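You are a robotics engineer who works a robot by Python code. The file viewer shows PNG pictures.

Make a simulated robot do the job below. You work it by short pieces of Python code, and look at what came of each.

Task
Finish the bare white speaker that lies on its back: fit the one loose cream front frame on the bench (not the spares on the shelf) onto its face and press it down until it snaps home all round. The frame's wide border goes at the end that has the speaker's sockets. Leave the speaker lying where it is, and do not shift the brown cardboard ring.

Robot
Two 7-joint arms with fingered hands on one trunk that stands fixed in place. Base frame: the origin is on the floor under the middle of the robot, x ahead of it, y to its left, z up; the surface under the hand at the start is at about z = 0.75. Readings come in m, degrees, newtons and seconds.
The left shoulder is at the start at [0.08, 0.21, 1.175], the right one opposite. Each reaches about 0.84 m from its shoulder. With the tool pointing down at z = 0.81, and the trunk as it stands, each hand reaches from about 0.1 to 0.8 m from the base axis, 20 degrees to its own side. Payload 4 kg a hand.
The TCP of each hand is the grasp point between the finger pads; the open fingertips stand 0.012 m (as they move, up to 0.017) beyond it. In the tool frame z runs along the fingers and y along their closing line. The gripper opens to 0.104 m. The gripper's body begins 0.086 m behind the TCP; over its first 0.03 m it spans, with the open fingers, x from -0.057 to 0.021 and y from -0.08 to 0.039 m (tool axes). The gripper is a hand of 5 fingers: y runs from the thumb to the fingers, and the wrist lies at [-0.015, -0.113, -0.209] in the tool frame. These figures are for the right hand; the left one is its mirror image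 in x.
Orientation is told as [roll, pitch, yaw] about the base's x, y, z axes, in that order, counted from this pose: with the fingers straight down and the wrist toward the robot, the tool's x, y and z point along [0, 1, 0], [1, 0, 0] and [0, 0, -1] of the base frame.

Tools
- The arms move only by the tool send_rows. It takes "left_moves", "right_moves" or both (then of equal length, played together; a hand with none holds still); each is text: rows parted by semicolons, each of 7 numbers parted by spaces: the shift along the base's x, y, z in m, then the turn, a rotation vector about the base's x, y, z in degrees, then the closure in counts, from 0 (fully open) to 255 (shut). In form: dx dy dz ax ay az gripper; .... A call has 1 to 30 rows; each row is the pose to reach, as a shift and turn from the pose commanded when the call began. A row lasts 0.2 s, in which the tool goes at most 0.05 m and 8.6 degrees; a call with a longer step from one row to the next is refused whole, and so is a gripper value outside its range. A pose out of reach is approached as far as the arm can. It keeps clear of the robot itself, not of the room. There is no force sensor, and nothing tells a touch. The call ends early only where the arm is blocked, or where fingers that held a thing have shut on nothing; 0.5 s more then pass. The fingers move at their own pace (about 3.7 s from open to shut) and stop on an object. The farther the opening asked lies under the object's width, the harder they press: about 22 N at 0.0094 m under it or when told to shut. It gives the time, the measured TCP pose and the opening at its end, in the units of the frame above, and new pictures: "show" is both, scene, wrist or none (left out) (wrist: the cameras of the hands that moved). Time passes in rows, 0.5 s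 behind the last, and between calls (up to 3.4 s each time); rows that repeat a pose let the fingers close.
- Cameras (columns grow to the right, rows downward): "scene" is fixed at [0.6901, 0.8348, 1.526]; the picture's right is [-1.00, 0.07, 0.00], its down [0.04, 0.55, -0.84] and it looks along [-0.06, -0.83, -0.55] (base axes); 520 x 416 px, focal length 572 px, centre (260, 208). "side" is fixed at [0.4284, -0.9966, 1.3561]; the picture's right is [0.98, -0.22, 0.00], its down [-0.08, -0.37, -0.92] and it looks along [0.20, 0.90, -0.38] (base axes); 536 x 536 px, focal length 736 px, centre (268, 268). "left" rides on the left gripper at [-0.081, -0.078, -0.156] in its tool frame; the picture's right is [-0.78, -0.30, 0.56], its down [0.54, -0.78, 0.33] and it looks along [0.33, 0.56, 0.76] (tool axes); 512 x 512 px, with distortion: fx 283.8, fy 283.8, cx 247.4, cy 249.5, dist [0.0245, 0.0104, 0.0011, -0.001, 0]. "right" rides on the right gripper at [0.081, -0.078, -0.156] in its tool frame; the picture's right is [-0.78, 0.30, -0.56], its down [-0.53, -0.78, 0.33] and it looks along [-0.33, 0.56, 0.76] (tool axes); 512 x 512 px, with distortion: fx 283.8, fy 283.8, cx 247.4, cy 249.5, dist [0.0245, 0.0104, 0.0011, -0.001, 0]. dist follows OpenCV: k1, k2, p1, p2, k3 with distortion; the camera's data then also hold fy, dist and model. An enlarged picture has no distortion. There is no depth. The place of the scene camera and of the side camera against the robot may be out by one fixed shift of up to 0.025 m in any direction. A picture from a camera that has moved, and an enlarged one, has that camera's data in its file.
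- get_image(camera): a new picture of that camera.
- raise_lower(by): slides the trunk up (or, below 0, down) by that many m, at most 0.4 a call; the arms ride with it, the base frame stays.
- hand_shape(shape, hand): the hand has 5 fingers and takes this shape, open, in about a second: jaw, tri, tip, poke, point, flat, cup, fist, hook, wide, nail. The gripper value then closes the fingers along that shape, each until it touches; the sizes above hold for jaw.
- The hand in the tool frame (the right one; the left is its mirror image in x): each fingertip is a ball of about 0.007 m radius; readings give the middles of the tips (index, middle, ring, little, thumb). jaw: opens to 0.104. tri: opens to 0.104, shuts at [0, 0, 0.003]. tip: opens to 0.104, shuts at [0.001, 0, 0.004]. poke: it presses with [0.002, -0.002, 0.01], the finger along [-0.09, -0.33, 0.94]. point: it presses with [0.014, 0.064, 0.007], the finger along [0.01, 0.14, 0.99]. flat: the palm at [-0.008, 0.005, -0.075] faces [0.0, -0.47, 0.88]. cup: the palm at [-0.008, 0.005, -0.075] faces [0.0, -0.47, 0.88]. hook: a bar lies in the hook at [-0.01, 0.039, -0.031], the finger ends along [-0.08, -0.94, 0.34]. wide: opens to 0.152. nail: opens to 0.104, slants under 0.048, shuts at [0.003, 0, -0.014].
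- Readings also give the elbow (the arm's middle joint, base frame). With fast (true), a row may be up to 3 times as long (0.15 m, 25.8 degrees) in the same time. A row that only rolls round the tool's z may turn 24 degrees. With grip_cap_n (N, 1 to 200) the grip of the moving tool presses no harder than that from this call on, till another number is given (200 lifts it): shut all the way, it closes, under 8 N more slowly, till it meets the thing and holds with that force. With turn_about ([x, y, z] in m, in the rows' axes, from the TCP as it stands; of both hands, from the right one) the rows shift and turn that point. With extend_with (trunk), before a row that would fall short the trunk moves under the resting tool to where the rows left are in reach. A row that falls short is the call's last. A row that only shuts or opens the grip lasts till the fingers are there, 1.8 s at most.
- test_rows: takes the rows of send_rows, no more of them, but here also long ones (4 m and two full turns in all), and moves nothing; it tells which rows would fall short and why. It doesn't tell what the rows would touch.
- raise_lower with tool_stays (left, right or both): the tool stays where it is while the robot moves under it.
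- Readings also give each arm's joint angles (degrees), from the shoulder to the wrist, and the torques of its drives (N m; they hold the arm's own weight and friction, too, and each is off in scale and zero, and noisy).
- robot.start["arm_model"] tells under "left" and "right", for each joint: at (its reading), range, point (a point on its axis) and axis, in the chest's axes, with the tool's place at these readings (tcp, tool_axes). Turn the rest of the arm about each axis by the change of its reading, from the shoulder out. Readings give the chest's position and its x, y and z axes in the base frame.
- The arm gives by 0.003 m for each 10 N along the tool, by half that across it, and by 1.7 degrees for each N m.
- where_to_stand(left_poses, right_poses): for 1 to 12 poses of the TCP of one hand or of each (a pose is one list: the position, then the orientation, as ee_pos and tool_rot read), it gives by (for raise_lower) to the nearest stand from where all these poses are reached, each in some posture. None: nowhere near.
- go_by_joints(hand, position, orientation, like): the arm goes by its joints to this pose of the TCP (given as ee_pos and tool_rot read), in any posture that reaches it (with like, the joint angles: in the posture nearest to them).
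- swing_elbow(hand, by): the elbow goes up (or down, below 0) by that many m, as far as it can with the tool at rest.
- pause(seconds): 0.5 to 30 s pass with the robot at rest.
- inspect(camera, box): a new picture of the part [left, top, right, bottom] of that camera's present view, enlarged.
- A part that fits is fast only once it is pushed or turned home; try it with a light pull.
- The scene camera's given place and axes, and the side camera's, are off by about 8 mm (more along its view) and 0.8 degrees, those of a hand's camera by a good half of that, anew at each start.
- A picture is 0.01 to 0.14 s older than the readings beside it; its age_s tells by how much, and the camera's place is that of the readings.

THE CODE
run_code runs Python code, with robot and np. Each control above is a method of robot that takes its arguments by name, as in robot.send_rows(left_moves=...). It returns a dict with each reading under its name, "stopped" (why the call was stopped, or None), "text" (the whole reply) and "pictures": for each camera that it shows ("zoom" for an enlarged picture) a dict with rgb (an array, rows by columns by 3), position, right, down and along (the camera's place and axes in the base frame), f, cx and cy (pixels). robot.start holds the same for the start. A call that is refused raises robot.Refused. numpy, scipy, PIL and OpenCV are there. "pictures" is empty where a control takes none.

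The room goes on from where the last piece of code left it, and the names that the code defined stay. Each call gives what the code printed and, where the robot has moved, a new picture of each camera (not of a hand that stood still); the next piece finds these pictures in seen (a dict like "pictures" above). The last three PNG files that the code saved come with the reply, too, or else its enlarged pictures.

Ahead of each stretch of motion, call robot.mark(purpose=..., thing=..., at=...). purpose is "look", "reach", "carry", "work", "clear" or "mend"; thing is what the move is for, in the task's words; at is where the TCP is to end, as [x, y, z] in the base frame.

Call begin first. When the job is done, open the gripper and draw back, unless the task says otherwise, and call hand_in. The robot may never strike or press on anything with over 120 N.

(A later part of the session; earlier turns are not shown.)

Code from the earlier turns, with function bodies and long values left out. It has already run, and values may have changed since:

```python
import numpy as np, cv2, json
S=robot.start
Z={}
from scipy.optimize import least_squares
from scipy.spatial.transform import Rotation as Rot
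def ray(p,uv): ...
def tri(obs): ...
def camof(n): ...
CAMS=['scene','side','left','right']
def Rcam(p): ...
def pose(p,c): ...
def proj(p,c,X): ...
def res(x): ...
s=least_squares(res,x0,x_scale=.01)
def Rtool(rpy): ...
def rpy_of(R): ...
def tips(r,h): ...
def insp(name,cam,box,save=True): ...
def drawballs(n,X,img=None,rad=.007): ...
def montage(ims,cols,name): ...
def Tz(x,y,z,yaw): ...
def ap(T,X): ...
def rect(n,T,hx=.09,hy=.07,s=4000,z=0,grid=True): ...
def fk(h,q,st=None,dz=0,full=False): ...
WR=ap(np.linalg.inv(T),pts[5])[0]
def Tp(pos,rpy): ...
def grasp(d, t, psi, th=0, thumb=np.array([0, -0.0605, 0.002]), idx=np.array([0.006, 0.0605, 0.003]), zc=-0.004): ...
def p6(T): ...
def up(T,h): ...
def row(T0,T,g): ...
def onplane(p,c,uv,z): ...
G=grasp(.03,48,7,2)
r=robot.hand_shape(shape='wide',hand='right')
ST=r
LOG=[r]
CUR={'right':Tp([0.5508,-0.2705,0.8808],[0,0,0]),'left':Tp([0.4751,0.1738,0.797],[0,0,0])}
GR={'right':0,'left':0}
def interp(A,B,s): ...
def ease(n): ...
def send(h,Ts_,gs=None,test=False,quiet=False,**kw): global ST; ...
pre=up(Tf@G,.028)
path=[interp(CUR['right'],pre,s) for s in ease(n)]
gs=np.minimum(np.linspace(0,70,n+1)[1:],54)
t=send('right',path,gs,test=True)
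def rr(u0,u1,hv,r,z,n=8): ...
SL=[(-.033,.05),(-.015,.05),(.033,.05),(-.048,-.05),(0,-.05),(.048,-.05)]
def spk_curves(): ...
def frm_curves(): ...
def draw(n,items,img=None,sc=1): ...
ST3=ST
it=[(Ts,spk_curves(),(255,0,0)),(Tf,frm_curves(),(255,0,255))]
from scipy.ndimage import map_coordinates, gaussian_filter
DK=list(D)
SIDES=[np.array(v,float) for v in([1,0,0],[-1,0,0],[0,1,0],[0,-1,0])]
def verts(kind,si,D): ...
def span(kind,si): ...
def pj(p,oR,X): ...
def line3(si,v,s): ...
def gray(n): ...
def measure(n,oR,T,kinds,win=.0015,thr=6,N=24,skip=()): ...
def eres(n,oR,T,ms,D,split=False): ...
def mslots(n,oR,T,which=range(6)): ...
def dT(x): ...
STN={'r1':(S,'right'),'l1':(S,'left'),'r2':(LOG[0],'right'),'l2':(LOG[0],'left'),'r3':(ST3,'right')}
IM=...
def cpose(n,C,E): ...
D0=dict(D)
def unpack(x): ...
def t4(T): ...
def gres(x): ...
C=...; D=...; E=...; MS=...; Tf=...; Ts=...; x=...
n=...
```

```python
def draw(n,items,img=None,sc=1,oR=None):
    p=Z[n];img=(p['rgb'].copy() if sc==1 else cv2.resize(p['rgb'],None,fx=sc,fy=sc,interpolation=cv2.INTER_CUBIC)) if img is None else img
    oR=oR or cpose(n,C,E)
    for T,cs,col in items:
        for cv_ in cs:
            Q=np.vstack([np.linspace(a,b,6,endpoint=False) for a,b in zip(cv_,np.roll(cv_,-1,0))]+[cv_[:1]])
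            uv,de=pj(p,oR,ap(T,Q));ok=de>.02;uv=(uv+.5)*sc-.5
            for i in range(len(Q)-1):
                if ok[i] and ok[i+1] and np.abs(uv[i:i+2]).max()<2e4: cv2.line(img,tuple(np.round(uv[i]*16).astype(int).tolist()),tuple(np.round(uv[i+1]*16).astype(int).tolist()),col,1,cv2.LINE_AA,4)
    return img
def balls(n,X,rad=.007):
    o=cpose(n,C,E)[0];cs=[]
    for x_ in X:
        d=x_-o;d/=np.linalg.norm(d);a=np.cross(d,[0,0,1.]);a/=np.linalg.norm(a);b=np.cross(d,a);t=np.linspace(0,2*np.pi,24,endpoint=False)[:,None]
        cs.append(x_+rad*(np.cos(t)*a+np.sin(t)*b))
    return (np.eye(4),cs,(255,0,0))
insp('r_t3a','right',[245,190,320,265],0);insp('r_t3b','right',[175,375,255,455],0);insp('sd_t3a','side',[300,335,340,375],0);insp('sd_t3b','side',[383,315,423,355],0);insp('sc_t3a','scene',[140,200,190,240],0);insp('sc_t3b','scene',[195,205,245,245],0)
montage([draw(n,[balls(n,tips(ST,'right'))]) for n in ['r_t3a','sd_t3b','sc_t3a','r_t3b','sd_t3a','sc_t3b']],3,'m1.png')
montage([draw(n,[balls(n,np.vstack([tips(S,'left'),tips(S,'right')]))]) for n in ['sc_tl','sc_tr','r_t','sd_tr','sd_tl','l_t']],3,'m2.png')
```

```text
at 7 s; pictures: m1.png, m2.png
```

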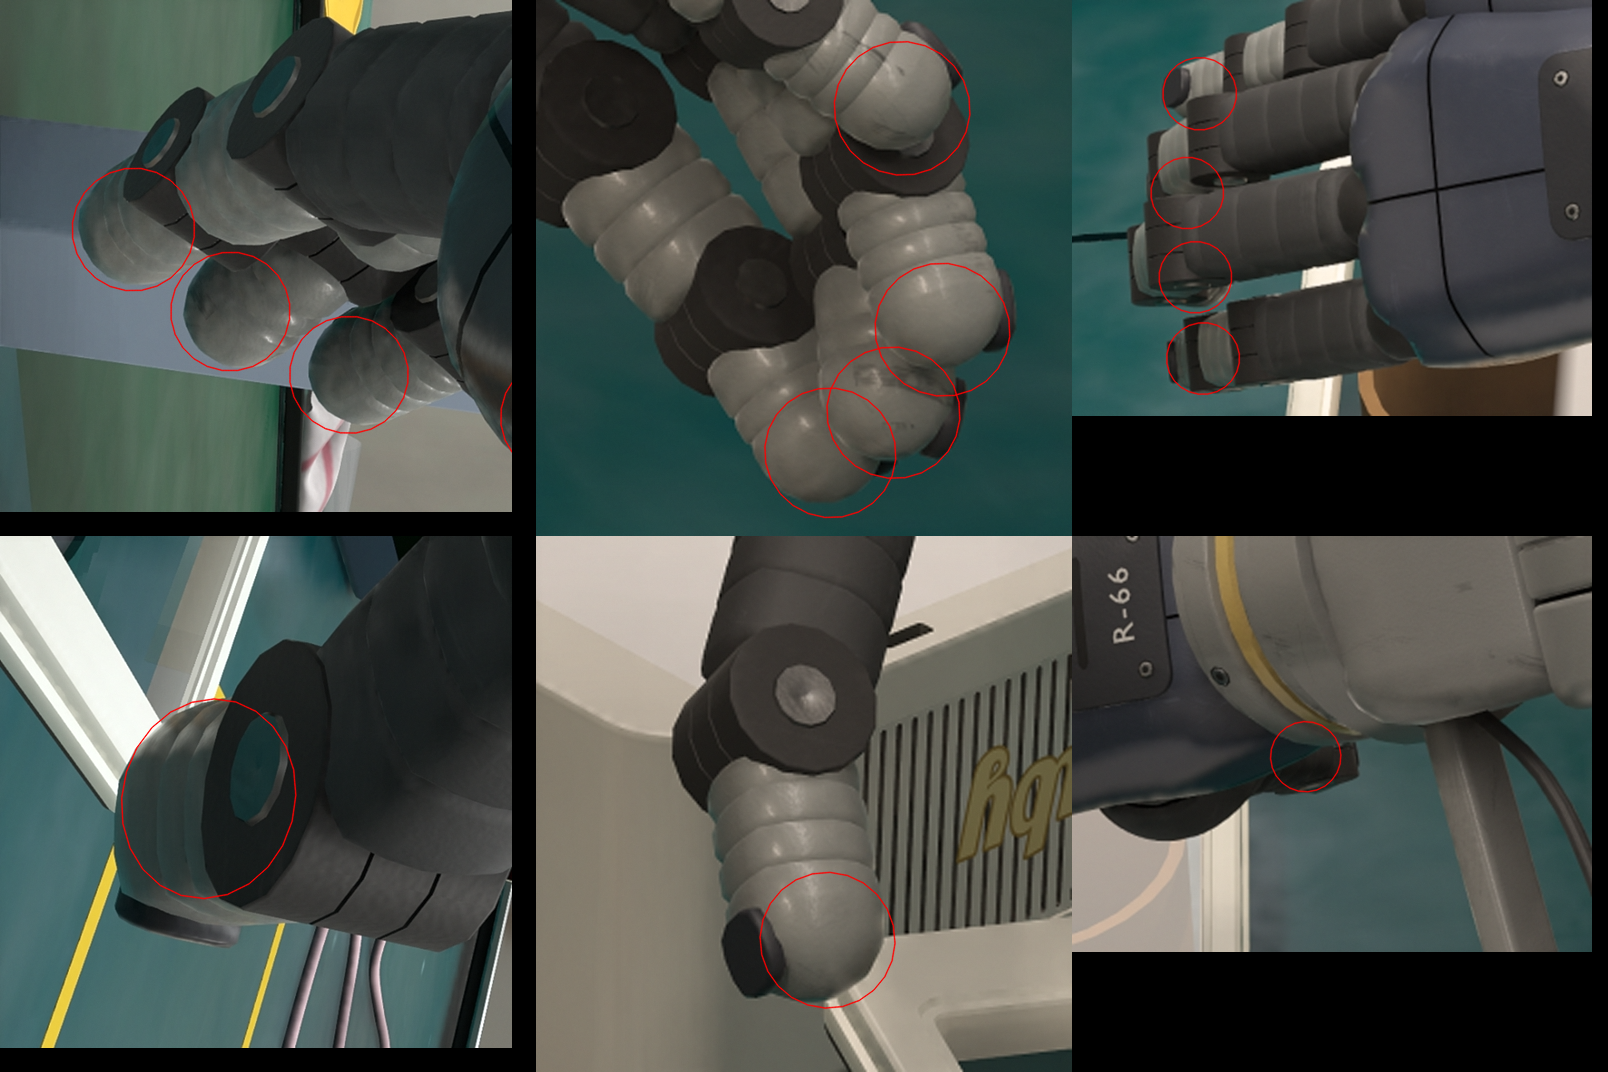

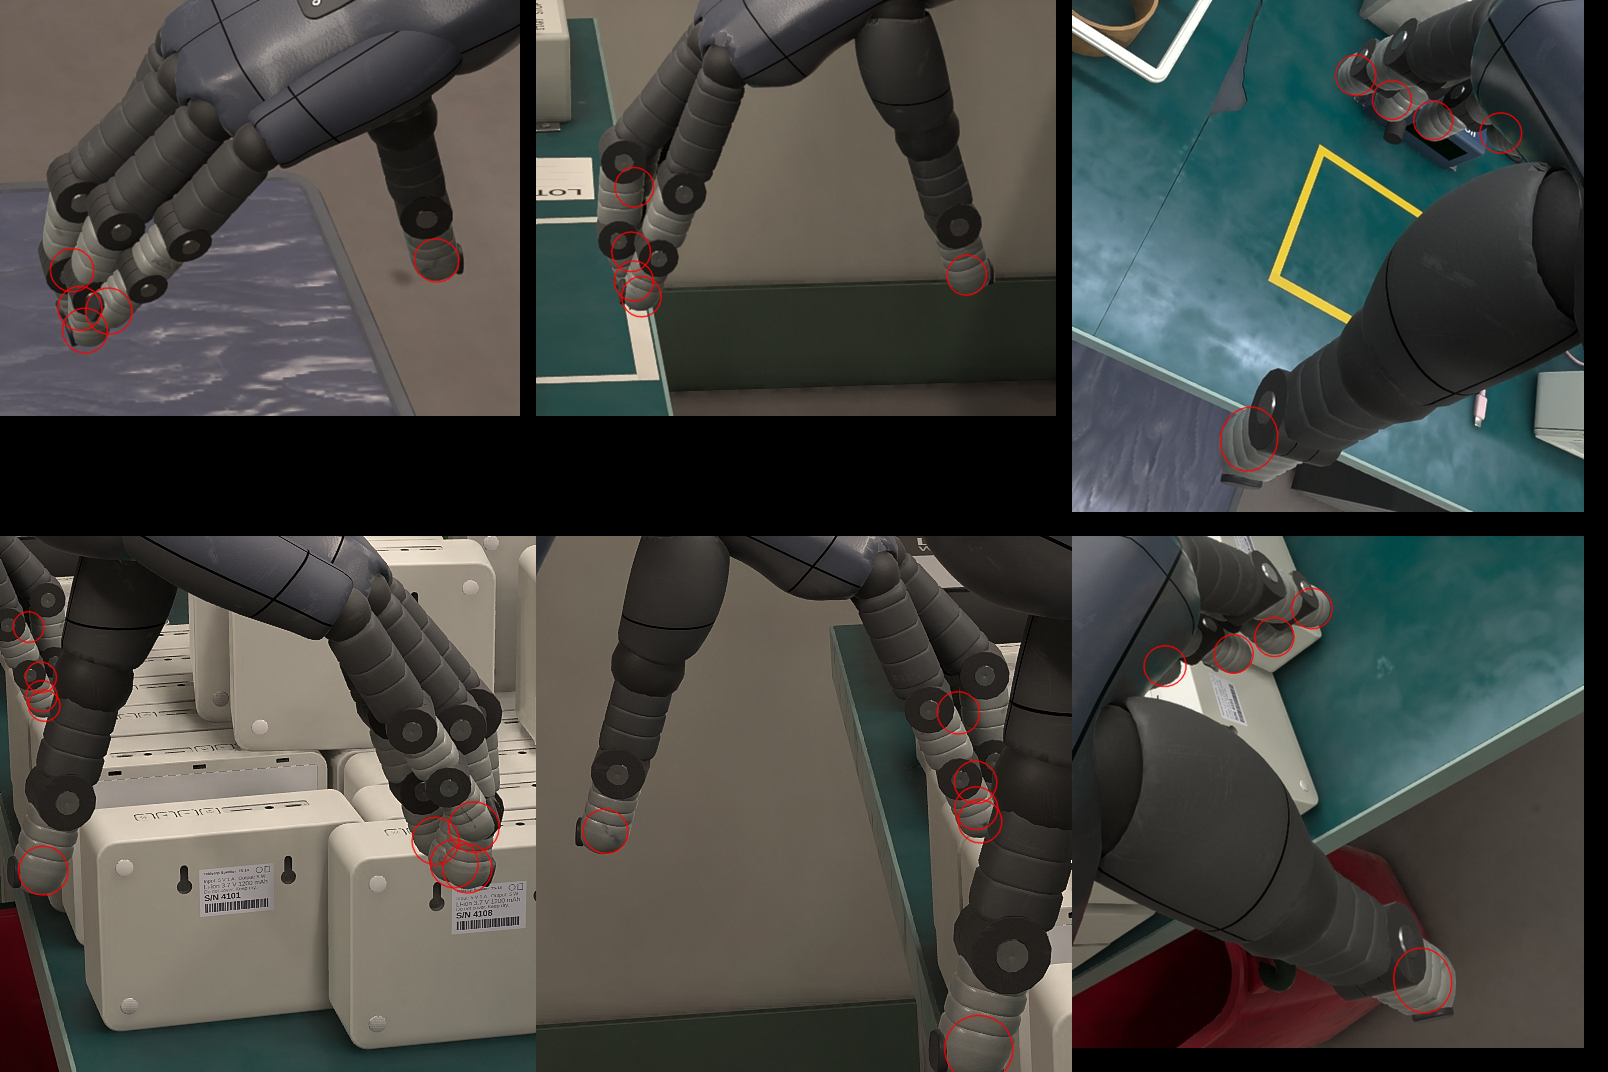

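```python
def tri2(obs,poses=None):
    A=np.zeros((3,3));b=np.zeros(3);rs=[]
    for n,uv in obs.items():
        p=Z[n];o,R=(poses or {}).get(n) or cpose(n,C,E);d=R@np.array([(uv[0]+.5-p['cx'])/p['f'],(uv[1]+.5-p['cy'])/p['f'],1]);d/=np.linalg.norm(d)
        M=np.eye(3)-np.outer(d,d);A+=M;b+=M@o;rs.append((o,d))
    X=np.linalg.solve(A,b);return X,[round(float(np.linalg.norm(np.cross(X-o,d)))*1e3,2) for o,d in rs]
inv=np.linalg.inv
o3=cpose('r_fr3',C,E);ps={'r_t3a':o3,'r_t3b':o3}
Tm=Tp(ST['right_ee_pos'],ST['right_tool_rot'])
for nm,ob in [('index',dict(r_t3a=(136,229),sd_t3b=(287,440))),('middle',dict(r_t3a=(239,311),sd_t3b=(346,400))),('ring',dict(r_t3a=(364,370),sd_t3b=(400,311))),('thumb',dict(r_t3b=(207,268),sd_t3a=(278,394)))]:
    X,e=tri2(ob,ps);print(nm,'frame',ap(inv(Tf),X)[0]*1e3,'meas tool',ap(inv(Tm),X)[0]*1e3,'cmd tool',ap(inv(CUR['right']),X)[0]*1e3,e)
print(ap(inv(Tf),tips(ST,'right'))*1e3)
SH=np.array([.0795,-.209,.985]);Tgoal=Ts@Tz(0,0,.007,0)
th_=np.array([0,-.0605,.0012]);ix_=np.array([.006,.0605,.0022])
for g in [(.03,48,7,2),(.035,47,7,2),(.035,46,6,2),(.04,45,6,2),(.04,46,7,2),(.04,46,7,2.5),(.045,44,6,2.5),(.045,45,7,2.5)]:
    G=grasp(*g,thumb=th_,idx=ix_,zc=-.0036)
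    print(g,round(np.linalg.norm(ap(Tf@G,WR)[0]-SH),4),round(np.linalg.norm(ap(Tgoal@G,WR)[0]-SH),4),ap(G,np.array([th_,ix_])).ravel()*1e3,ap(G,[.081,-.078,-.156])[0])
```

```text
index frame [ 44.9604 -64.4054  29.8256] meas tool [ 5.4125 66.2025 -3.0787] cmd tool [ 4.4331 67.758  -3.818 ] [0.4, 0.4]
middle frame [ 33.0474 -65.4994  41.2133] meas tool [-11.0577  66.2691  -1.8451] cmd tool [-12.0352  67.764   -2.5567] [0.02, 0.02]
ring frame [ 24.7713 -66.9465  56.0064] meas tool [-27.6392  67.261   -5.5187] cmd tool [-28.6265  68.6897  -6.2035] [0.07, 0.07]
thumb frame [25.8125 67.7304 29.1753] meas tool [  0.183  -67.2097  -3.9649] cmd tool [ -0.2962 -65.6738  -4.5567] [0.1, 0.1]
[[ 44.447  -65.2071  28.9166]
 [ 32.4077 -66.566   39.9415]
 [ 23.888  -67.3668  54.1821]
 [ 27.021  -62.0786  79.2412]
 [ 24.6788  66.5498  28.5836]]
(0.03, 48, 7, 2) 0.5911 0.5956 [ 20.9969  59.9019  -3.149   39.0031 -59.9019  -4.051 ] [0.1884 0.0997 0.0412]
(0.035, 47, 7, 2) 0.5919 0.5933 [ 25.9528  59.8955  -3.1779  44.0472 -59.8955  -4.0221] [0.1926 0.0997 0.0442]
(0.035, 46, 6, 2) 0.594 0.5927 [ 26.9559  60.0386  -3.2076  43.0441 -60.0386  -3.9924] [0.1934 0.0969 0.0471]
(0.04, 45, 6, 2) 0.5948 0.5905 [ 31.9128  60.033   -3.2381  48.0872 -60.033   -3.9619] [0.1974 0.0969 0.05  ]
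(0.04, 46, 7, 2) 0.5928 0.591 [ 30.9093  59.8891  -3.2076  49.0907 -59.8891  -3.9924] [0.1966 0.0997 0.0471]
(0.04, 46, 7, 2.5) 0.5916 0.5917 [ 30.9092  59.8902  -3.736   49.0908 -59.8902  -3.464 ] [0.1966 0.1001 0.0464]
(0.045, 44, 6, 2.5) 0.5944 0.589 [ 36.8701  60.028   -3.7977  53.1299 -60.028   -3.4023] [0.2013 0.0974 0.0522]
(0.045, 45, 7, 2.5) 0.5925 0.5895 [ 35.8662  59.8836  -3.7665  54.1338 -59.8836  -3.4335] [0.2006 0.1001 0.0493]
at 7 s; pictures: none, as the robot has not moved
```

```python
th_=np.array([-.0004,-.0595,-.0006]);ix_=np.array([.0046,.0616,.0002])
G=grasp(.036,48.5,7,2,thumb=th_,idx=ix_,zc=-.0035)
print(np.linalg.norm(ap(Tf@G,WR)[0]-SH),np.linalg.norm(ap(Tgoal@G,WR)[0]-SH),ap(G,np.array([th_,ix_]))*1e3,ap(G,[.081,-.078,-.156]))
Tg=Tf@G
robot.mark(purpose='reach',thing='loose cream front frame',at=[float(v) for v in Tg[:3,3]])
n=6;path=[interp(CUR['right'],Tg,s_) for s_ in ease(n)];gs=[55,57,59,61,63,63]
t=send('right',path,gs,test=True);print(t)
if t.startswith('every row'):
    send('right',path,gs);print(ap(inv(Tf),tips(ST,'right'))*1e3)
    insp('r_fr4','right',[110,180,370,440],0);insp('r_t4a','right',[225,190,300,265],0);insp('r_t4b','right',[170,365,250,445],0);insp('sd_t4a','side',[302,352,342,392],0);insp('sd_t4b','side',[378,338,418,378],0);insp('sc_4','scene',[140,190,265,290],0)
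    montage([Z[n]['rgb'] for n in ['r_fr4','r_t4a','sd_t4b','sc_4','r_t4b','sd_t4a']],3,'m1.png')
```

```text
0.5925233379168305 0.5901630073684304 [[ 27.2694  59.9707  -3.477 ]
 [ 44.7306 -59.9707  -3.523 ]] [[0.1939 0.1005 0.0379]]
every row is in reach
right fingertips at the last pose, as now bent (base frame): [[0.833, -0.118, 0.803], [0.835, -0.131, 0.815], [0.836, -0.138, 0.829], [0.83, -0.135, 0.855], [0.701, -0.138, 0.804]]
time_s: 9.0
right_ee_pos: [0.7682, -0.1323, 0.8047]
right_tool_rot: [-48.3, -2.0, 7.1]
right_finger_gap: 0.1159
right_shape: wide
right_fingertips: [[0.0055, 0.0646, 0.0], [-0.011, 0.066, 0.0014], [-0.0259, 0.0646, -0.0019], [-0.0433, 0.0625, -0.0217], [0.0006, -0.064, -0.0009]]
right_joint angles: [-14.3, 81.4, -50.4, 16.8, -6.3, -69.0, 14.0]
right_joint torques: [-0.08, 15.07, 0.76, 3.98, -0.75, 0.36, 0.09]
right_elbow: [0.3668, -0.1478, 0.9284]
right joints allow a turn about the tool's z of: [20.0, -20.0]
trunk travel left (down, up): [-0.36, 0.48]
chest position: [0.0029, 0.0004, 0.9851]
chest axes: [[1.0, 0.0, -0.0032], [0.0, 1.0, -0.0002], [0.0032, 0.0002, 1.0]]
cmd [  0.7687  -0.1322   0.8036 -48.5     -2.       6.9771]
[[ 45.8476 -62.3463  -2.8148]
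 [ 34.043  -64.8309   8.6154]
 [ 26.4213 -63.9048  21.8786]
 [ 29.2315 -60.5184  47.9524]
 [ 27.325   65.0101  -3.0482]]
at 9 s; pictures: scene, right, side, m1.png
```

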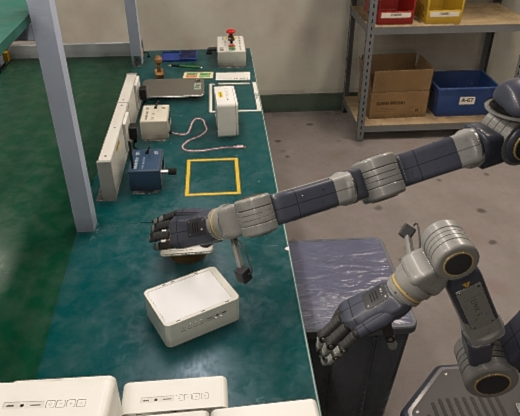

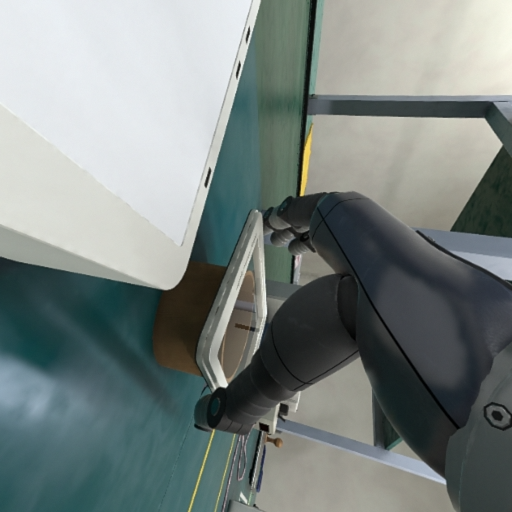

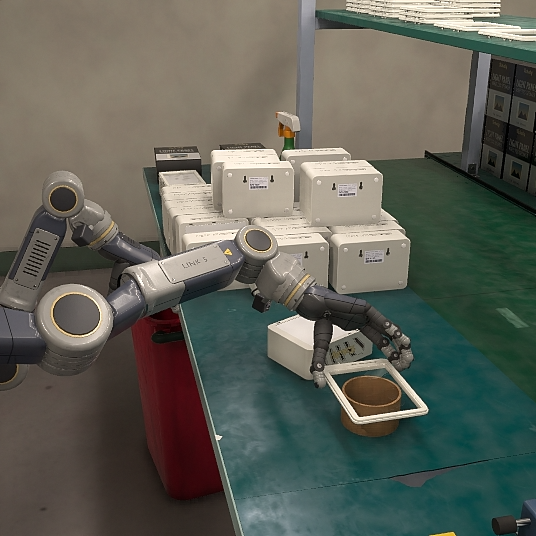

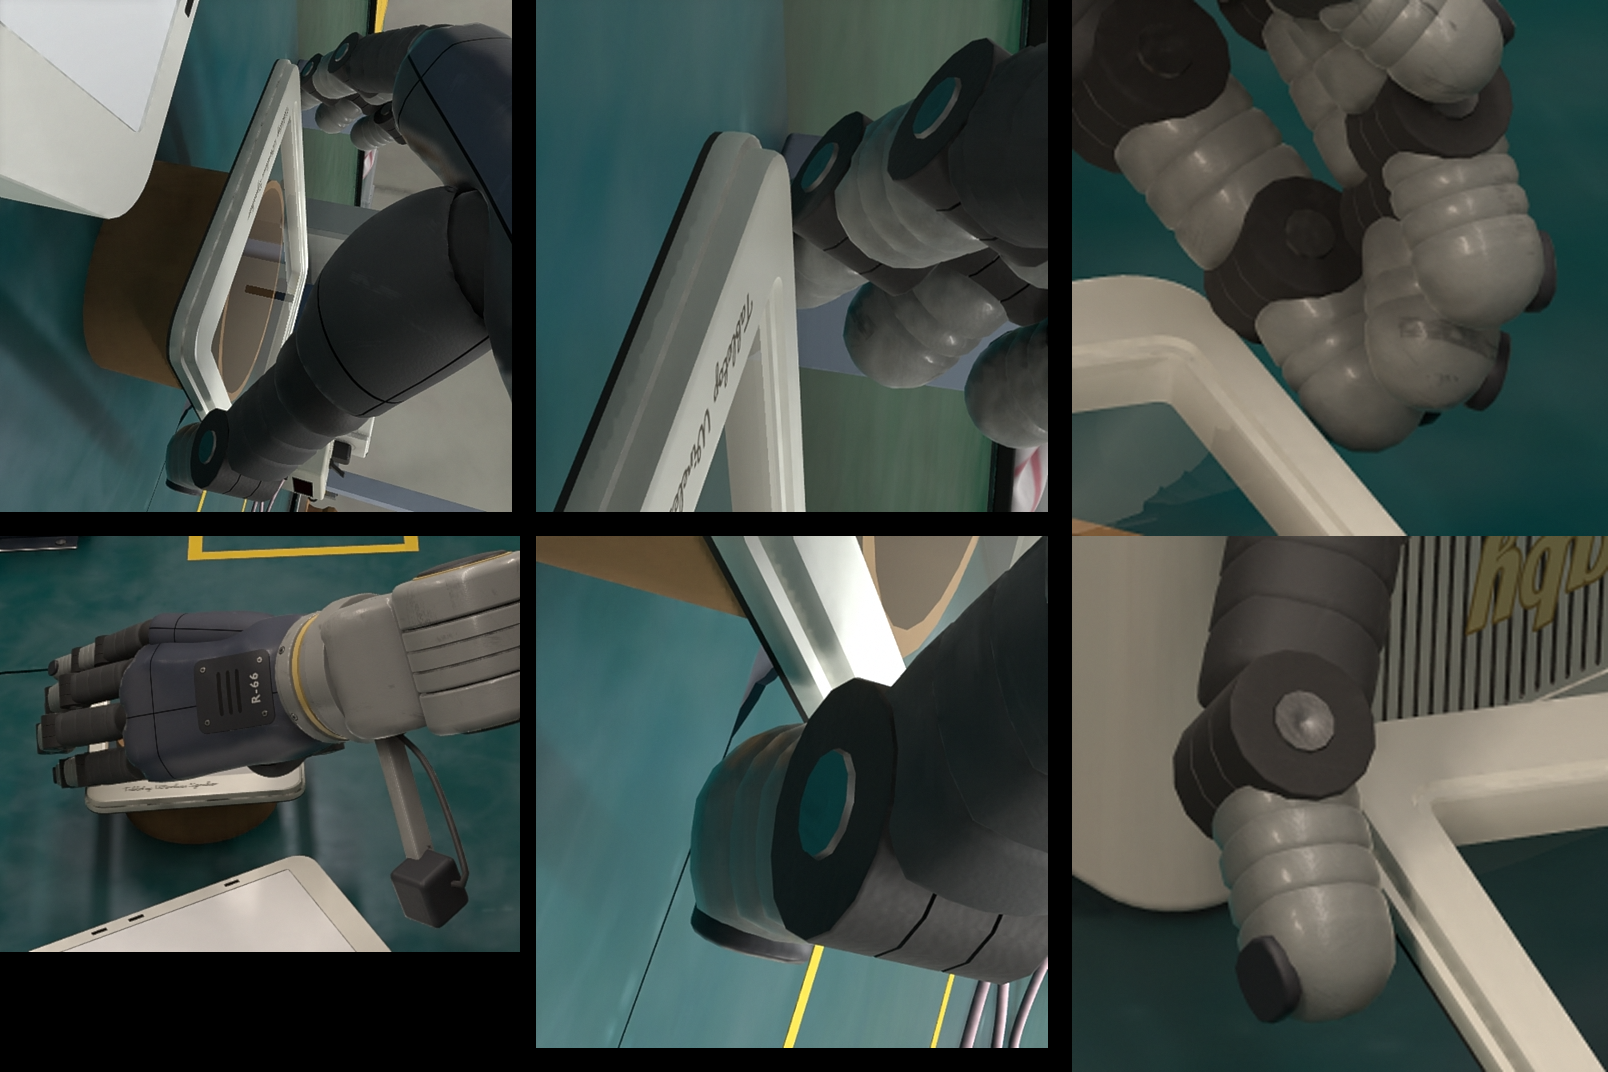

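```python
def fitobj(views,T,kind,wins=(.003,.002,.001,.0007),skip={},verbose=True,prior=(.01,.1)):
    # views: {name: (o,R)}
    for win in wins:
        ms={}
        for n,oR in views.items():
            ms[n]=(measure(n,oR,T,['st','sb'],win,thr=4,skip=skip.get(n,()))+mslots(n,oR,T)) if kind=='s' else measure(n,oR,T,['fo','fi'],win,skip=skip.get(n,()))
        def f(x):
            e=np.concatenate([eres(n,views[n],T@dT(x),ms[n],D) for n in views])/max(1,win/.001)
            return np.r_[np.sign(e)*np.sqrt(np.log1p(e*e)),x[:3]/prior[0],x[3:]/prior[1]]
        T=T@dT(least_squares(f,np.zeros(6),x_scale=.001).x)
    if verbose:
        for n in views: print('  ',n,[(m[0],m[1],len(e),round(float(np.median(e)),1)) for m,e in zip(ms[n],eres(n,views[n],T,ms[n],D,True))])
    return T
def show6(T): return np.r_[T[:3,3]*1e3,np.degrees(Rot.from_matrix(T[:3,:3]).as_rotvec())].round(2)
insp('sd_4','side',[305,325,435,455],0);insp('r_sp4','right',[0,0,300,300],0)
T4=fitobj({n:cpose(n,C,E) for n in['sd_4','sc_4']},Tf,'f');print('frame moved',show6(inv(Tf)@T4))
T4h=fitobj({n:cpose(n,C,E) for n in['r_fr4']},Tf,'f');print('by hand cam',show6(inv(Tf)@T4h))
T4s=fitobj({n:cpose(n,C,E) for n in['r_sp4']},Ts,'s',prior=(.001,.003));print('spk by hand cam',show6(inv(Ts)@T4s))
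def frm_curves(): return [rr(-D['fu']+D['a'],D['fu']-D['a'],D['fv']-D['a'],.008,0),rr(-D['fu'],D['fu'],D['fv'],.009,-D['h']),rr(-D['w0'],D['w1'],D['wv'],.001,-D['hr'])]
def spk_curves(): return [rr(-D['su'],D['su'],D['sv'],.009,0)]+[rr(u-.0035,u+.0035,.00125,.0001,0,2)+[0,np.sign(v)*D['slv'],0] for u,v in SL]
montage([draw(n,[(Tf,frm_curves(),(255,0,255)),balls(n,tips(ST,'right'))]) for n in ['sd_4','sc_4','r_fr4','r_t4a','sd_t4b','sd_t4a']],3,'m1.png')
oR=cpose('r_fr4',C,E);M=T4@inv(T4h);oR=(ap(M,oR[0])[0],M[:3,:3]@oR[1]);ps={'r_t4a':oR,'r_t4b':oR}
for nm,ob in [('index',dict(r_t4a=(270,250),sd_t4b=(294,390))),('middle',dict(r_t4a=(364,331),sd_t4b=(355,346))),('idxDIPface',dict(r_t4a=(285,167),sd_t4b=(195,265))),('thumb',dict(r_t4b=(247,292),sd_t4a=(253,413)))]:
    X,e=tri2(ob,ps);print(nm,'frame',ap(inv(T4),X)[0]*1e3,e)
```

```text
sd_4 [('fo', 0, 24, 0.0), ('fo', 1, 24, -0.0), ('fo', 2, 19, 0.1), ('fo', 3, 24, 0.1), ('fi', 0, 24, 0.0), ('fi', 1, 24, 0.1), ('fi', 2, 24, -0.1), ('fi', 3, 24, -0.0)]
   sc_4 [('fo', 0, 24, 0.0), ('fo', 1, 6, -0.5), ('fo', 2, 10, -0.0), ('fo', 3, 4, -1.5), ('fi', 0, 22, 0.3), ('fi', 2, 6, 1.1)]
frame moved [-0.61  0.32 -0.06  0.03 -0.03  2.17]
   r_fr4 [('fo', 0, 24, 0.0), ('fo', 1, 9, -0.3), ('fo', 2, 10, -0.1), ('fo', 3, 24, -0.0), ('fi', 0, 23, -0.0), ('fi', 1, 14, 0.2), ('fi', 2, 10, 0.2), ('fi', 3, 21, -0.0)]
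by hand cam [ 0.52  1.93 -0.01  0.06 -0.1   2.06]
   r_sp4 [('st', 0, 13, -0.0), ('st', 2, 22, 0.2), ('slot', 0, 2, -0.4), ('slot', 1, 2, -0.8), ('slot', 2, 2, -1.2)]
spk by hand cam [ 0.52 -1.78  0.17 -0.11 -0.   -0.1 ]
index frame [ 44.4364 -62.6906  -1.5805] [0.27, 0.27]
middle frame [ 32.9162 -63.5764   9.5961] [0.21, 0.21]
idxDIPface frame [ 62.4883 -57.8953   3.2255] [1.36, 1.36]
thumb frame [31.04   64.5575 -1.9442] [0.24, 0.24]
at 9 s; pictures: m1.png
```

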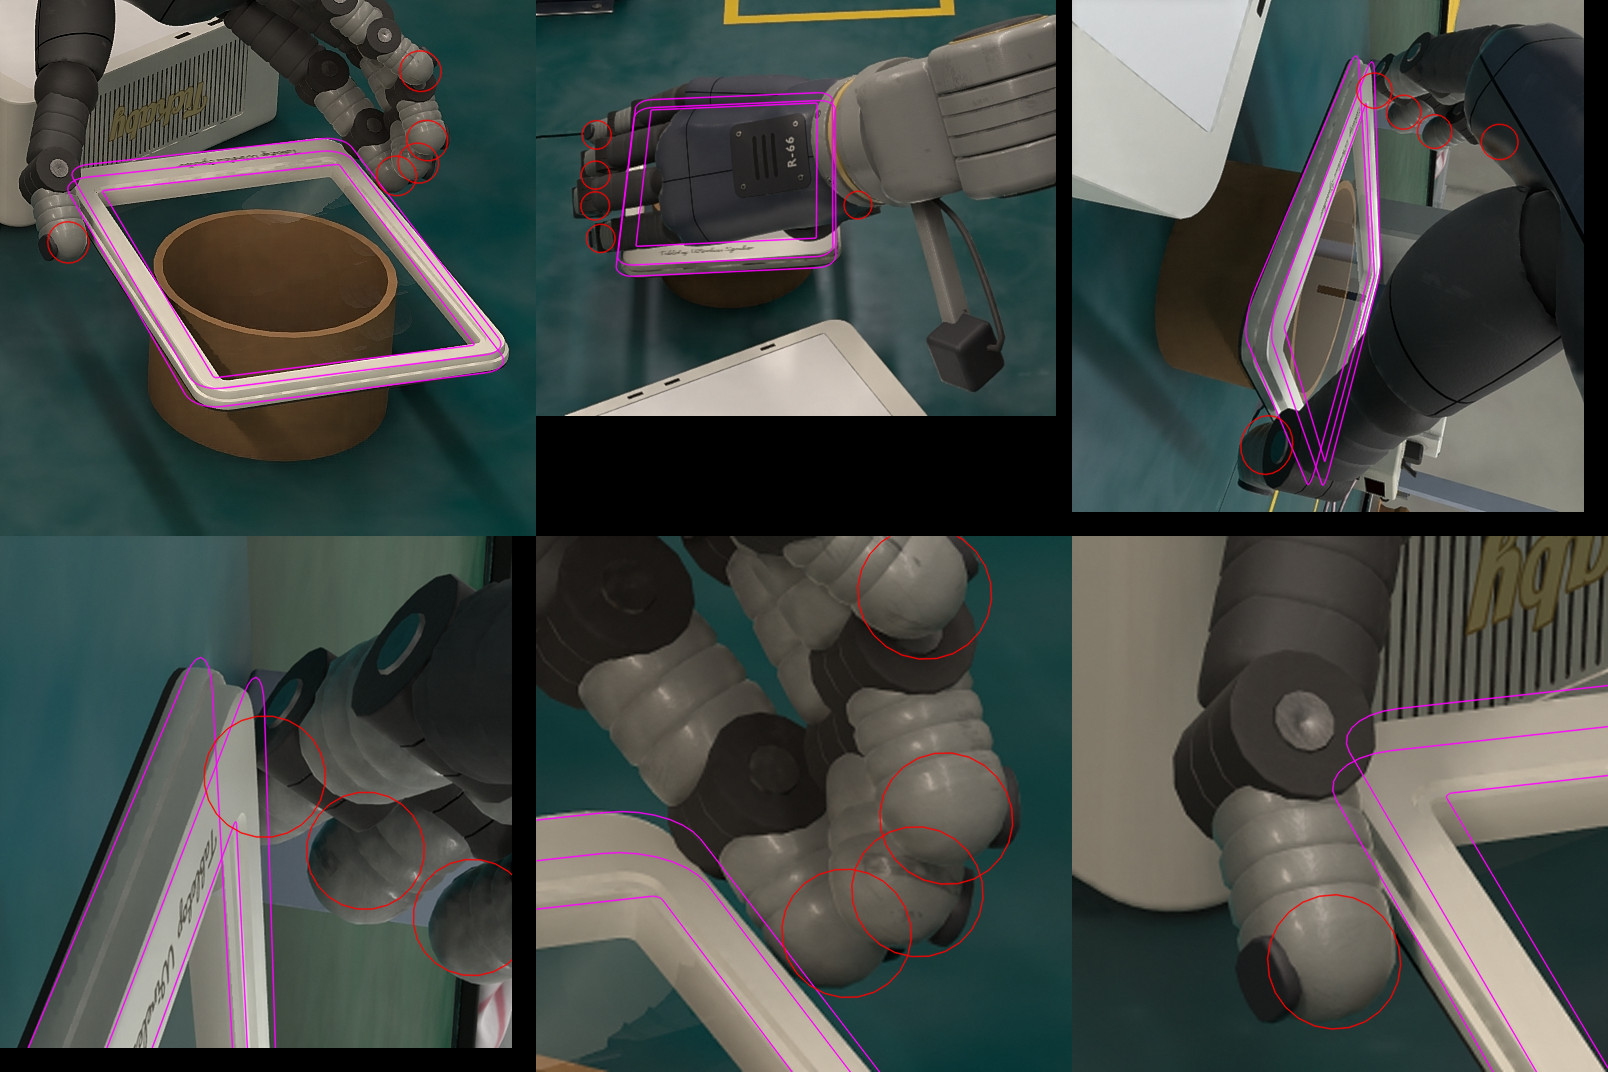

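```python
r=send('right',[CUR['right']]*2,[74,84],grip_cap_n=12);print(ap(inv(T4),tips(ST,'right'))*1e3)
insp('r_fr5','right',[110,180,370,440],0);insp('r_t5a','right',[225,190,300,265],0);insp('r_t5b','right',[170,365,250,445],0);insp('sd_t5a','side',[302,352,342,392],0);insp('sd_t5b','side',[378,338,418,378],0);insp('sc_5','scene',[140,190,265,290],0);insp('sd_5','side',[305,325,435,455],0)
T5=fitobj({n:cpose(n,C,E) for n in['sd_5','sc_5']},T4,'f');print('frame moved',show6(inv(Tf)@T5))
T5h=fitobj({n:cpose(n,C,E) for n in['r_fr5']},T5,'f');print('by hand cam',show6(inv(Tf)@T5h))
montage([Z[n]['rgb'] for n in ['r_fr5','r_t5a','sd_t5b','sd_5','r_t5b','sd_t5a']],3,'m1.png')
```

```text
time_s: 10.1
right_ee_pos: [0.7674, -0.1306, 0.8047]
right_tool_rot: [-48.2, -2.0, 7.1]
right_finger_gap: 0.1058
right_shape: wide
right_fingertips: [[0.0064, 0.0614, 0.0009], [-0.011, 0.0554, 0.0039], [-0.0276, 0.0554, -0.0007], [-0.0431, 0.0543, -0.0178], [-0.0004, -0.0578, 0.002]]
right_joint angles: [-14.4, 81.4, -50.4, 16.9, -6.4, -69.1, 14.1]
right_joint torques: [0.54, 13.93, 1.22, 2.88, -0.47, 0.16, 0.13]
right_elbow: [0.3668, -0.1478, 0.9284]
right joints allow a turn about the tool's z of: [20.0, -20.0]
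trunk travel left (down, up): [-0.36, 0.48]
chest position: [0.0027, 0.0006, 0.9852]
chest axes: [[1.0, 0.0, -0.003], [0.0, 1.0, -0.0004], [0.003, 0.0004, 1.0]]
cmd [  0.7687  -0.1322   0.8036 -48.5     -2.       6.9771]
[[ 45.4363 -60.5158  -4.1195]
 [ 31.1089 -55.3485   6.6407]
 [ 23.4634 -55.4625  22.0762]
 [ 25.7184 -53.3489  44.9741]
 [ 29.8117  57.8563  -3.9994]]
   sd_5 [('fo', 0, 23, 0.0), ('fo', 1, 24, 0.0), ('fo', 2, 18, 0.1), ('fo', 3, 22, -0.0), ('fi', 0, 24, 0.0), ('fi', 1, 24, 0.0), ('fi', 2, 24, -0.1), ('fi', 3, 23, -0.0)]
   sc_5 [('fo', 0, 24, -0.0), ('fo', 1, 4, 0.1), ('fo', 2, 7, 0.0), ('fi', 0, 21, -0.0), ('fi', 2, 12, 0.5)]
frame moved [-1.51 -2.07  0.54  0.73  0.91  4.22]
   r_fr5 [('fo', 0, 24, 0.0), ('fo', 1, 9, -0.2), ('fo', 2, 6, -0.1), ('fo', 3, 24, -0.0), ('fi', 0, 23, -0.1), ('fi', 1, 13, 0.0), ('fi', 2, 6, 0.1), ('fi', 3, 21, -0.0)]
by hand cam [-1.72 -0.88  1.51  0.7   1.05  4.16]
at 10 s; pictures: scene, right, side, m1.png
```

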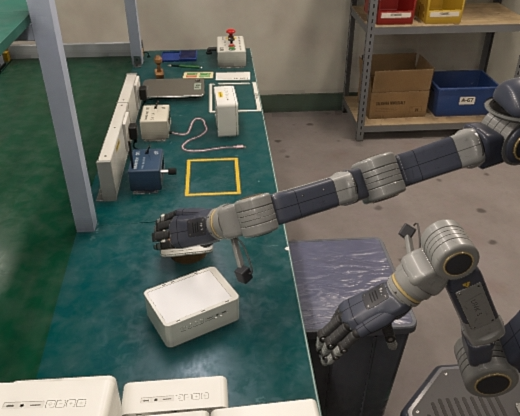

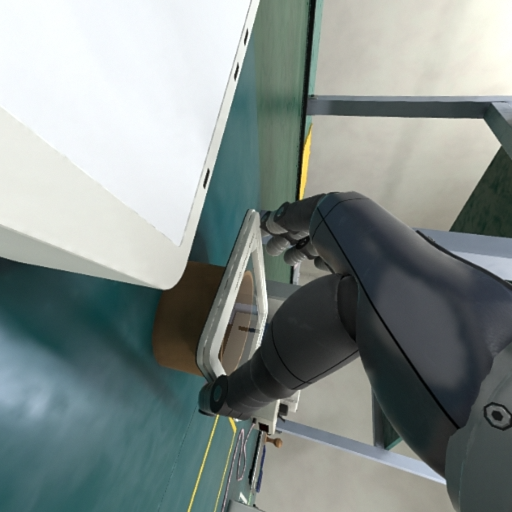

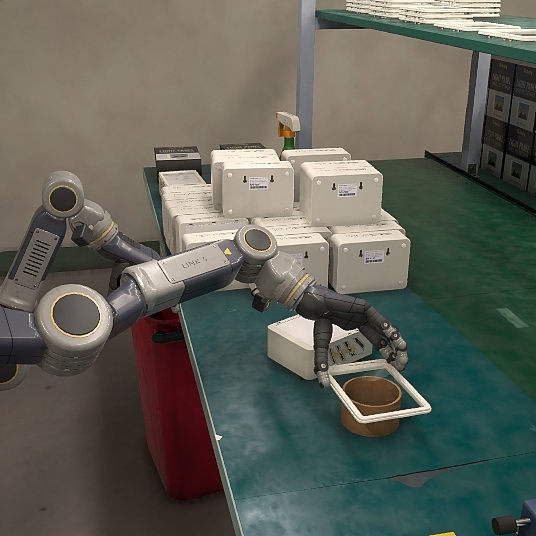

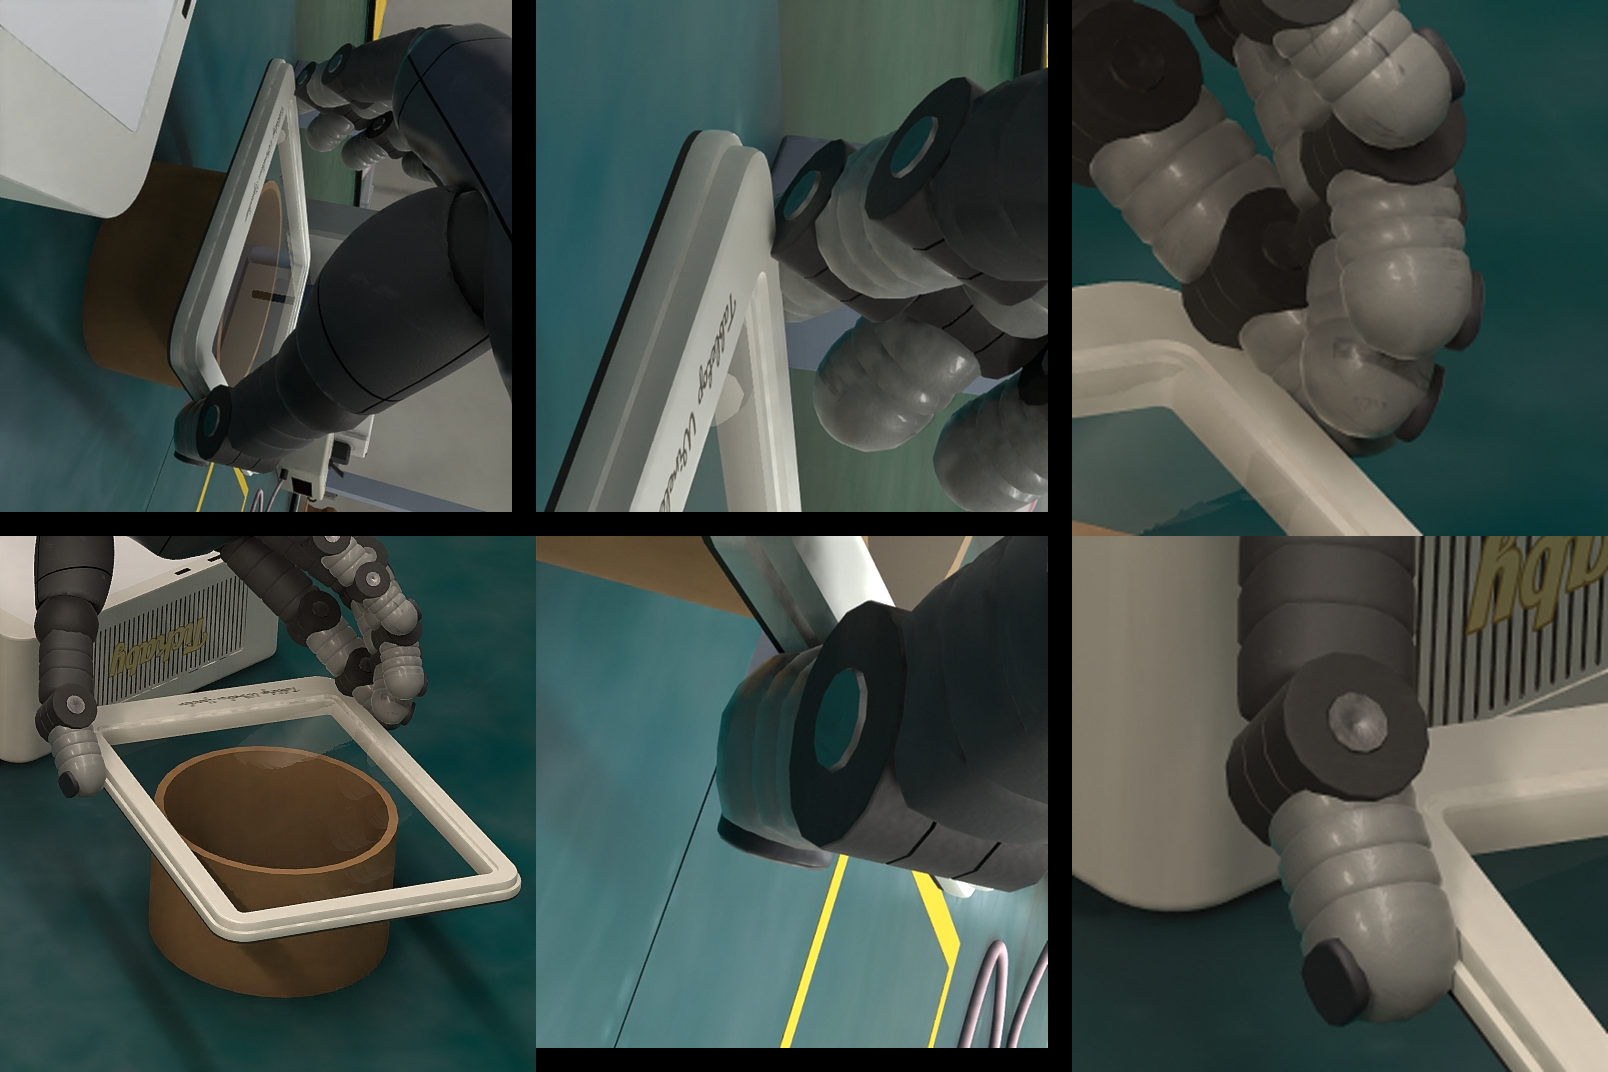

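```python
H5=inv(CUR['right'])@T5
Tpl=Tgoal@inv(H5)
robot.mark(purpose='carry',thing='cream front frame onto the speaker face',at=[float(v) for v in Tpl[:3,3]])
A=CUR['right'];path=[up(A,.03*s_) for s_ in ease(5)]
send('right',path)
insp('r_fr6','right',[110,180,370,440],0);insp('sc_6','scene',[140,180,265,280],0);insp('sd_6','side',[305,305,440,440],0)
T6=fitobj({n:cpose(n,C,E) for n in['sd_6','sc_6']},CUR['right']@H5,'f',wins=(.004,.003,.002,.001));print('in hand change',show6(inv(CUR['right']@H5)@T6))
montage([draw(n,[(T6,frm_curves(),(255,0,255))]) for n in ['r_fr6','sd_6','sc_6']],3,'m1.png')
```

```text
time_s: 11.6
right_ee_pos: [0.7671, -0.1311, 0.8346]
right_tool_rot: [-48.3, -2.0, 6.9]
right_finger_gap: 0.1033
right_shape: wide
right_fingertips: [[0.0056, 0.0567, 0.0031], [-0.0107, 0.0572, 0.0044], [-0.0268, 0.058, 0.0004], [-0.0436, 0.0564, -0.0189], [-0.0001, -0.0587, 0.0021]]
right_joint angles: [-14.2, 84.0, -49.4, 17.6, -5.7, -71.1, 11.4]
right_joint torques: [0.4, 14.66, 0.42, 4.25, -0.7, 0.43, 0.08]
right_elbow: [0.3741, -0.1537, 0.9424]
right joints allow a turn about the tool's z of: [20.0, -20.0]
trunk travel left (down, up): [-0.36, 0.48]
chest position: [0.0029, 0.0005, 0.9851]
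chest axes: [[1.0, 0.0, -0.0032], [0.0, 1.0, -0.0003], [0.0032, 0.0003, 1.0]]
cmd [  0.7687  -0.1322   0.8336 -48.5     -2.       6.9771]
   sd_6 [('fo', 1, 5, 0.3), ('fi', 2, 4, -0.4)]
   sc_6 [('fo', 1, 8, -0.7), ('fo', 2, 8, -0.7), ('fo', 3, 8, 0.3), ('fi', 0, 18, 0.1), ('fi', 1, 6, 0.5), ('fi', 2, 14, 0.4)]
in hand change [-2.69 -0.49 -2.26  2.4  -2.41 -0.17]
at 12 s; pictures: scene, right, side, m1.png
```

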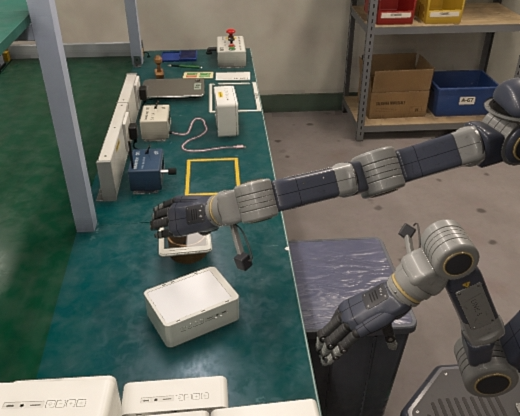

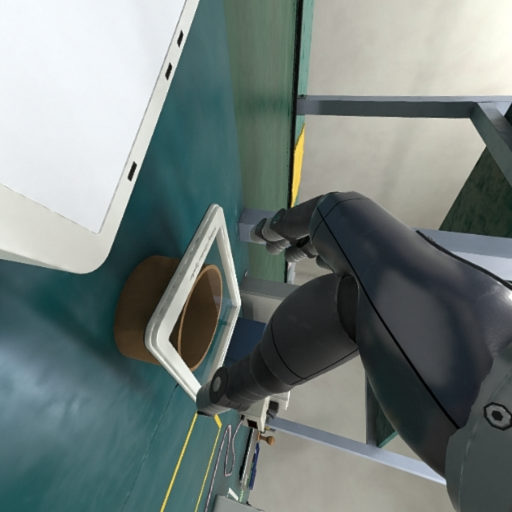

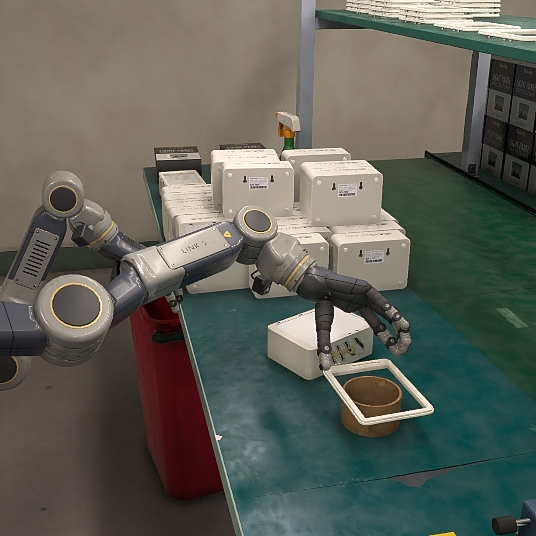

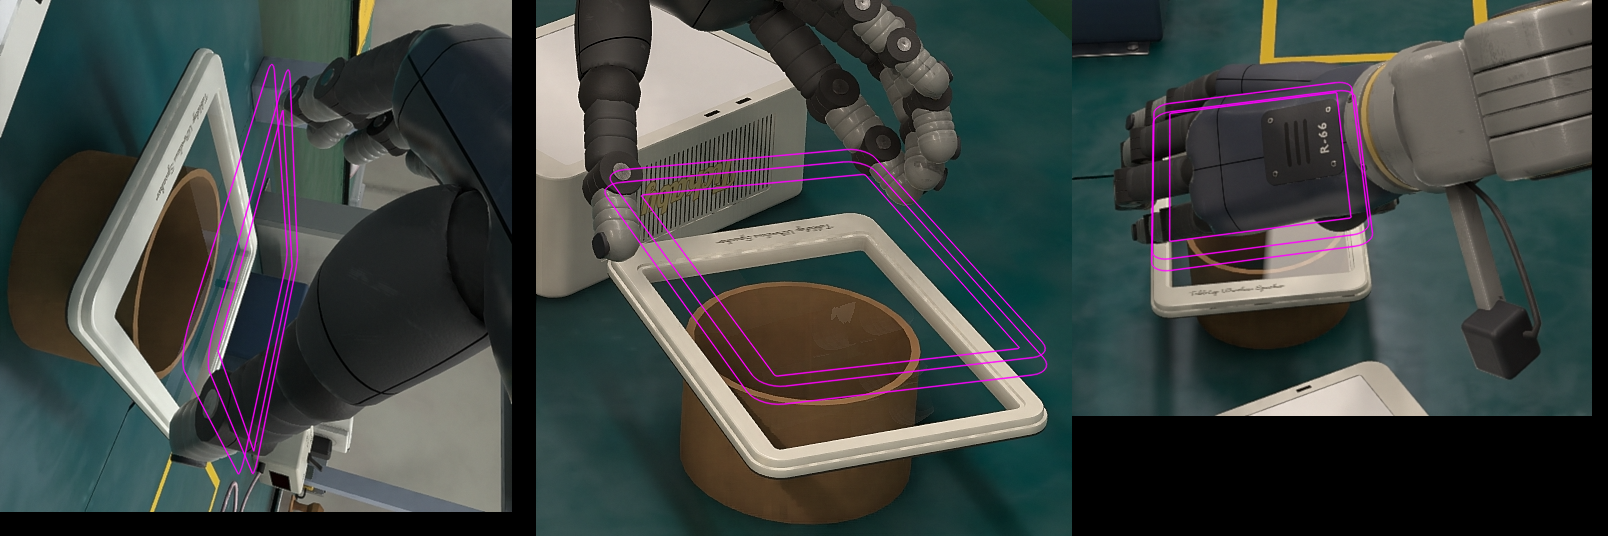

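```python
T6=fitobj({n:cpose(n,C,E) for n in['sd_6']},Tf@Tz(-.003,-.004,0,6.5),'f',wins=(.004,.003,.002,.001),prior=(.003,.02))
T6=fitobj({n:cpose(n,C,E) for n in['sd_6','sc_6']},T6,'f',wins=(.002,.001,.001));print('frame moved',show6(inv(Tf)@T6))
T6h=fitobj({n:cpose(n,C,E) for n in['r_fr6']},T6,'f');print('by hand cam',show6(inv(Tf)@T6h))
def circ(r,z): 
    t=np.linspace(0,2*np.pi,40,endpoint=False);return np.stack([r*np.cos(t),r*np.sin(t),0*t+z],1)
montage([draw(n,[(T,frm_curves(),(255,0,255)),(Tf,[circ(.0405,-.007),circ(.0405,-.052)],(0,255,0))]) for n,T in [('sd_fr',Tf),('sd_6',T6),('sc_6',T6)]],3,'m1.png')
for L in LOG: print(L['time_s'],L['right_finger_gap'],np.array(L['right_fingertips'])[:,1:].ravel()*1e3)
```

```text
sd_6 [('fo', 0, 23, 0.1), ('fo', 1, 24, 0.0), ('fo', 2, 24, 0.1), ('fo', 3, 24, 0.1), ('fi', 0, 24, -0.0), ('fi', 1, 24, -0.0), ('fi', 2, 24, -0.1), ('fi', 3, 24, 0.0)]
   sd_6 [('fo', 0, 23, 0.1), ('fo', 1, 24, 0.0), ('fo', 2, 24, 0.1), ('fo', 3, 24, 0.0), ('fi', 0, 24, -0.0), ('fi', 1, 24, -0.0), ('fi', 2, 24, -0.1), ('fi', 3, 24, -0.2)]
   sc_6 [('fo', 0, 24, 0.1), ('fo', 2, 9, -0.2), ('fo', 3, 12, 0.5), ('fi', 0, 24, -0.4), ('fi', 2, 7, 1.0), ('fi', 3, 12, -0.2)]
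frame moved [-3.14 -4.84 -0.04  0.03 -0.04  4.21]
   r_fr6 [('fo', 0, 24, -0.0), ('fo', 1, 17, -0.0), ('fo', 2, 21, 0.1), ('fo', 3, 24, -0.0), ('fi', 0, 24, 0.0), ('fi', 1, 19, -0.0), ('fi', 2, 20, -0.1), ('fi', 3, 23, -0.0)]
by hand cam [-2.61 -4.86  0.51  0.01  0.07  4.16]
3.8 0.1503 [ 82.  -13.3  81.4 -12.4  78.8 -13.1  73.1 -31.7 -83.2 -14.6]
6.8 0.1189 [ 66.9  -2.   67.2  -0.4  67.5  -3.6  63.6 -23.3 -66.2  -2.6]
9.0 0.1159 [ 64.6   0.   66.    1.4  64.6  -1.9  62.5 -21.7 -64.   -0.9]
10.1 0.1058 [ 61.4   0.9  55.4   3.9  55.4  -0.7  54.3 -17.8 -57.8   2. ]
11.6 0.1033 [ 56.7   3.1  57.2   4.4  58.    0.4  56.4 -18.9 -58.7   2.1]
at 12 s; pictures: m1.png
```

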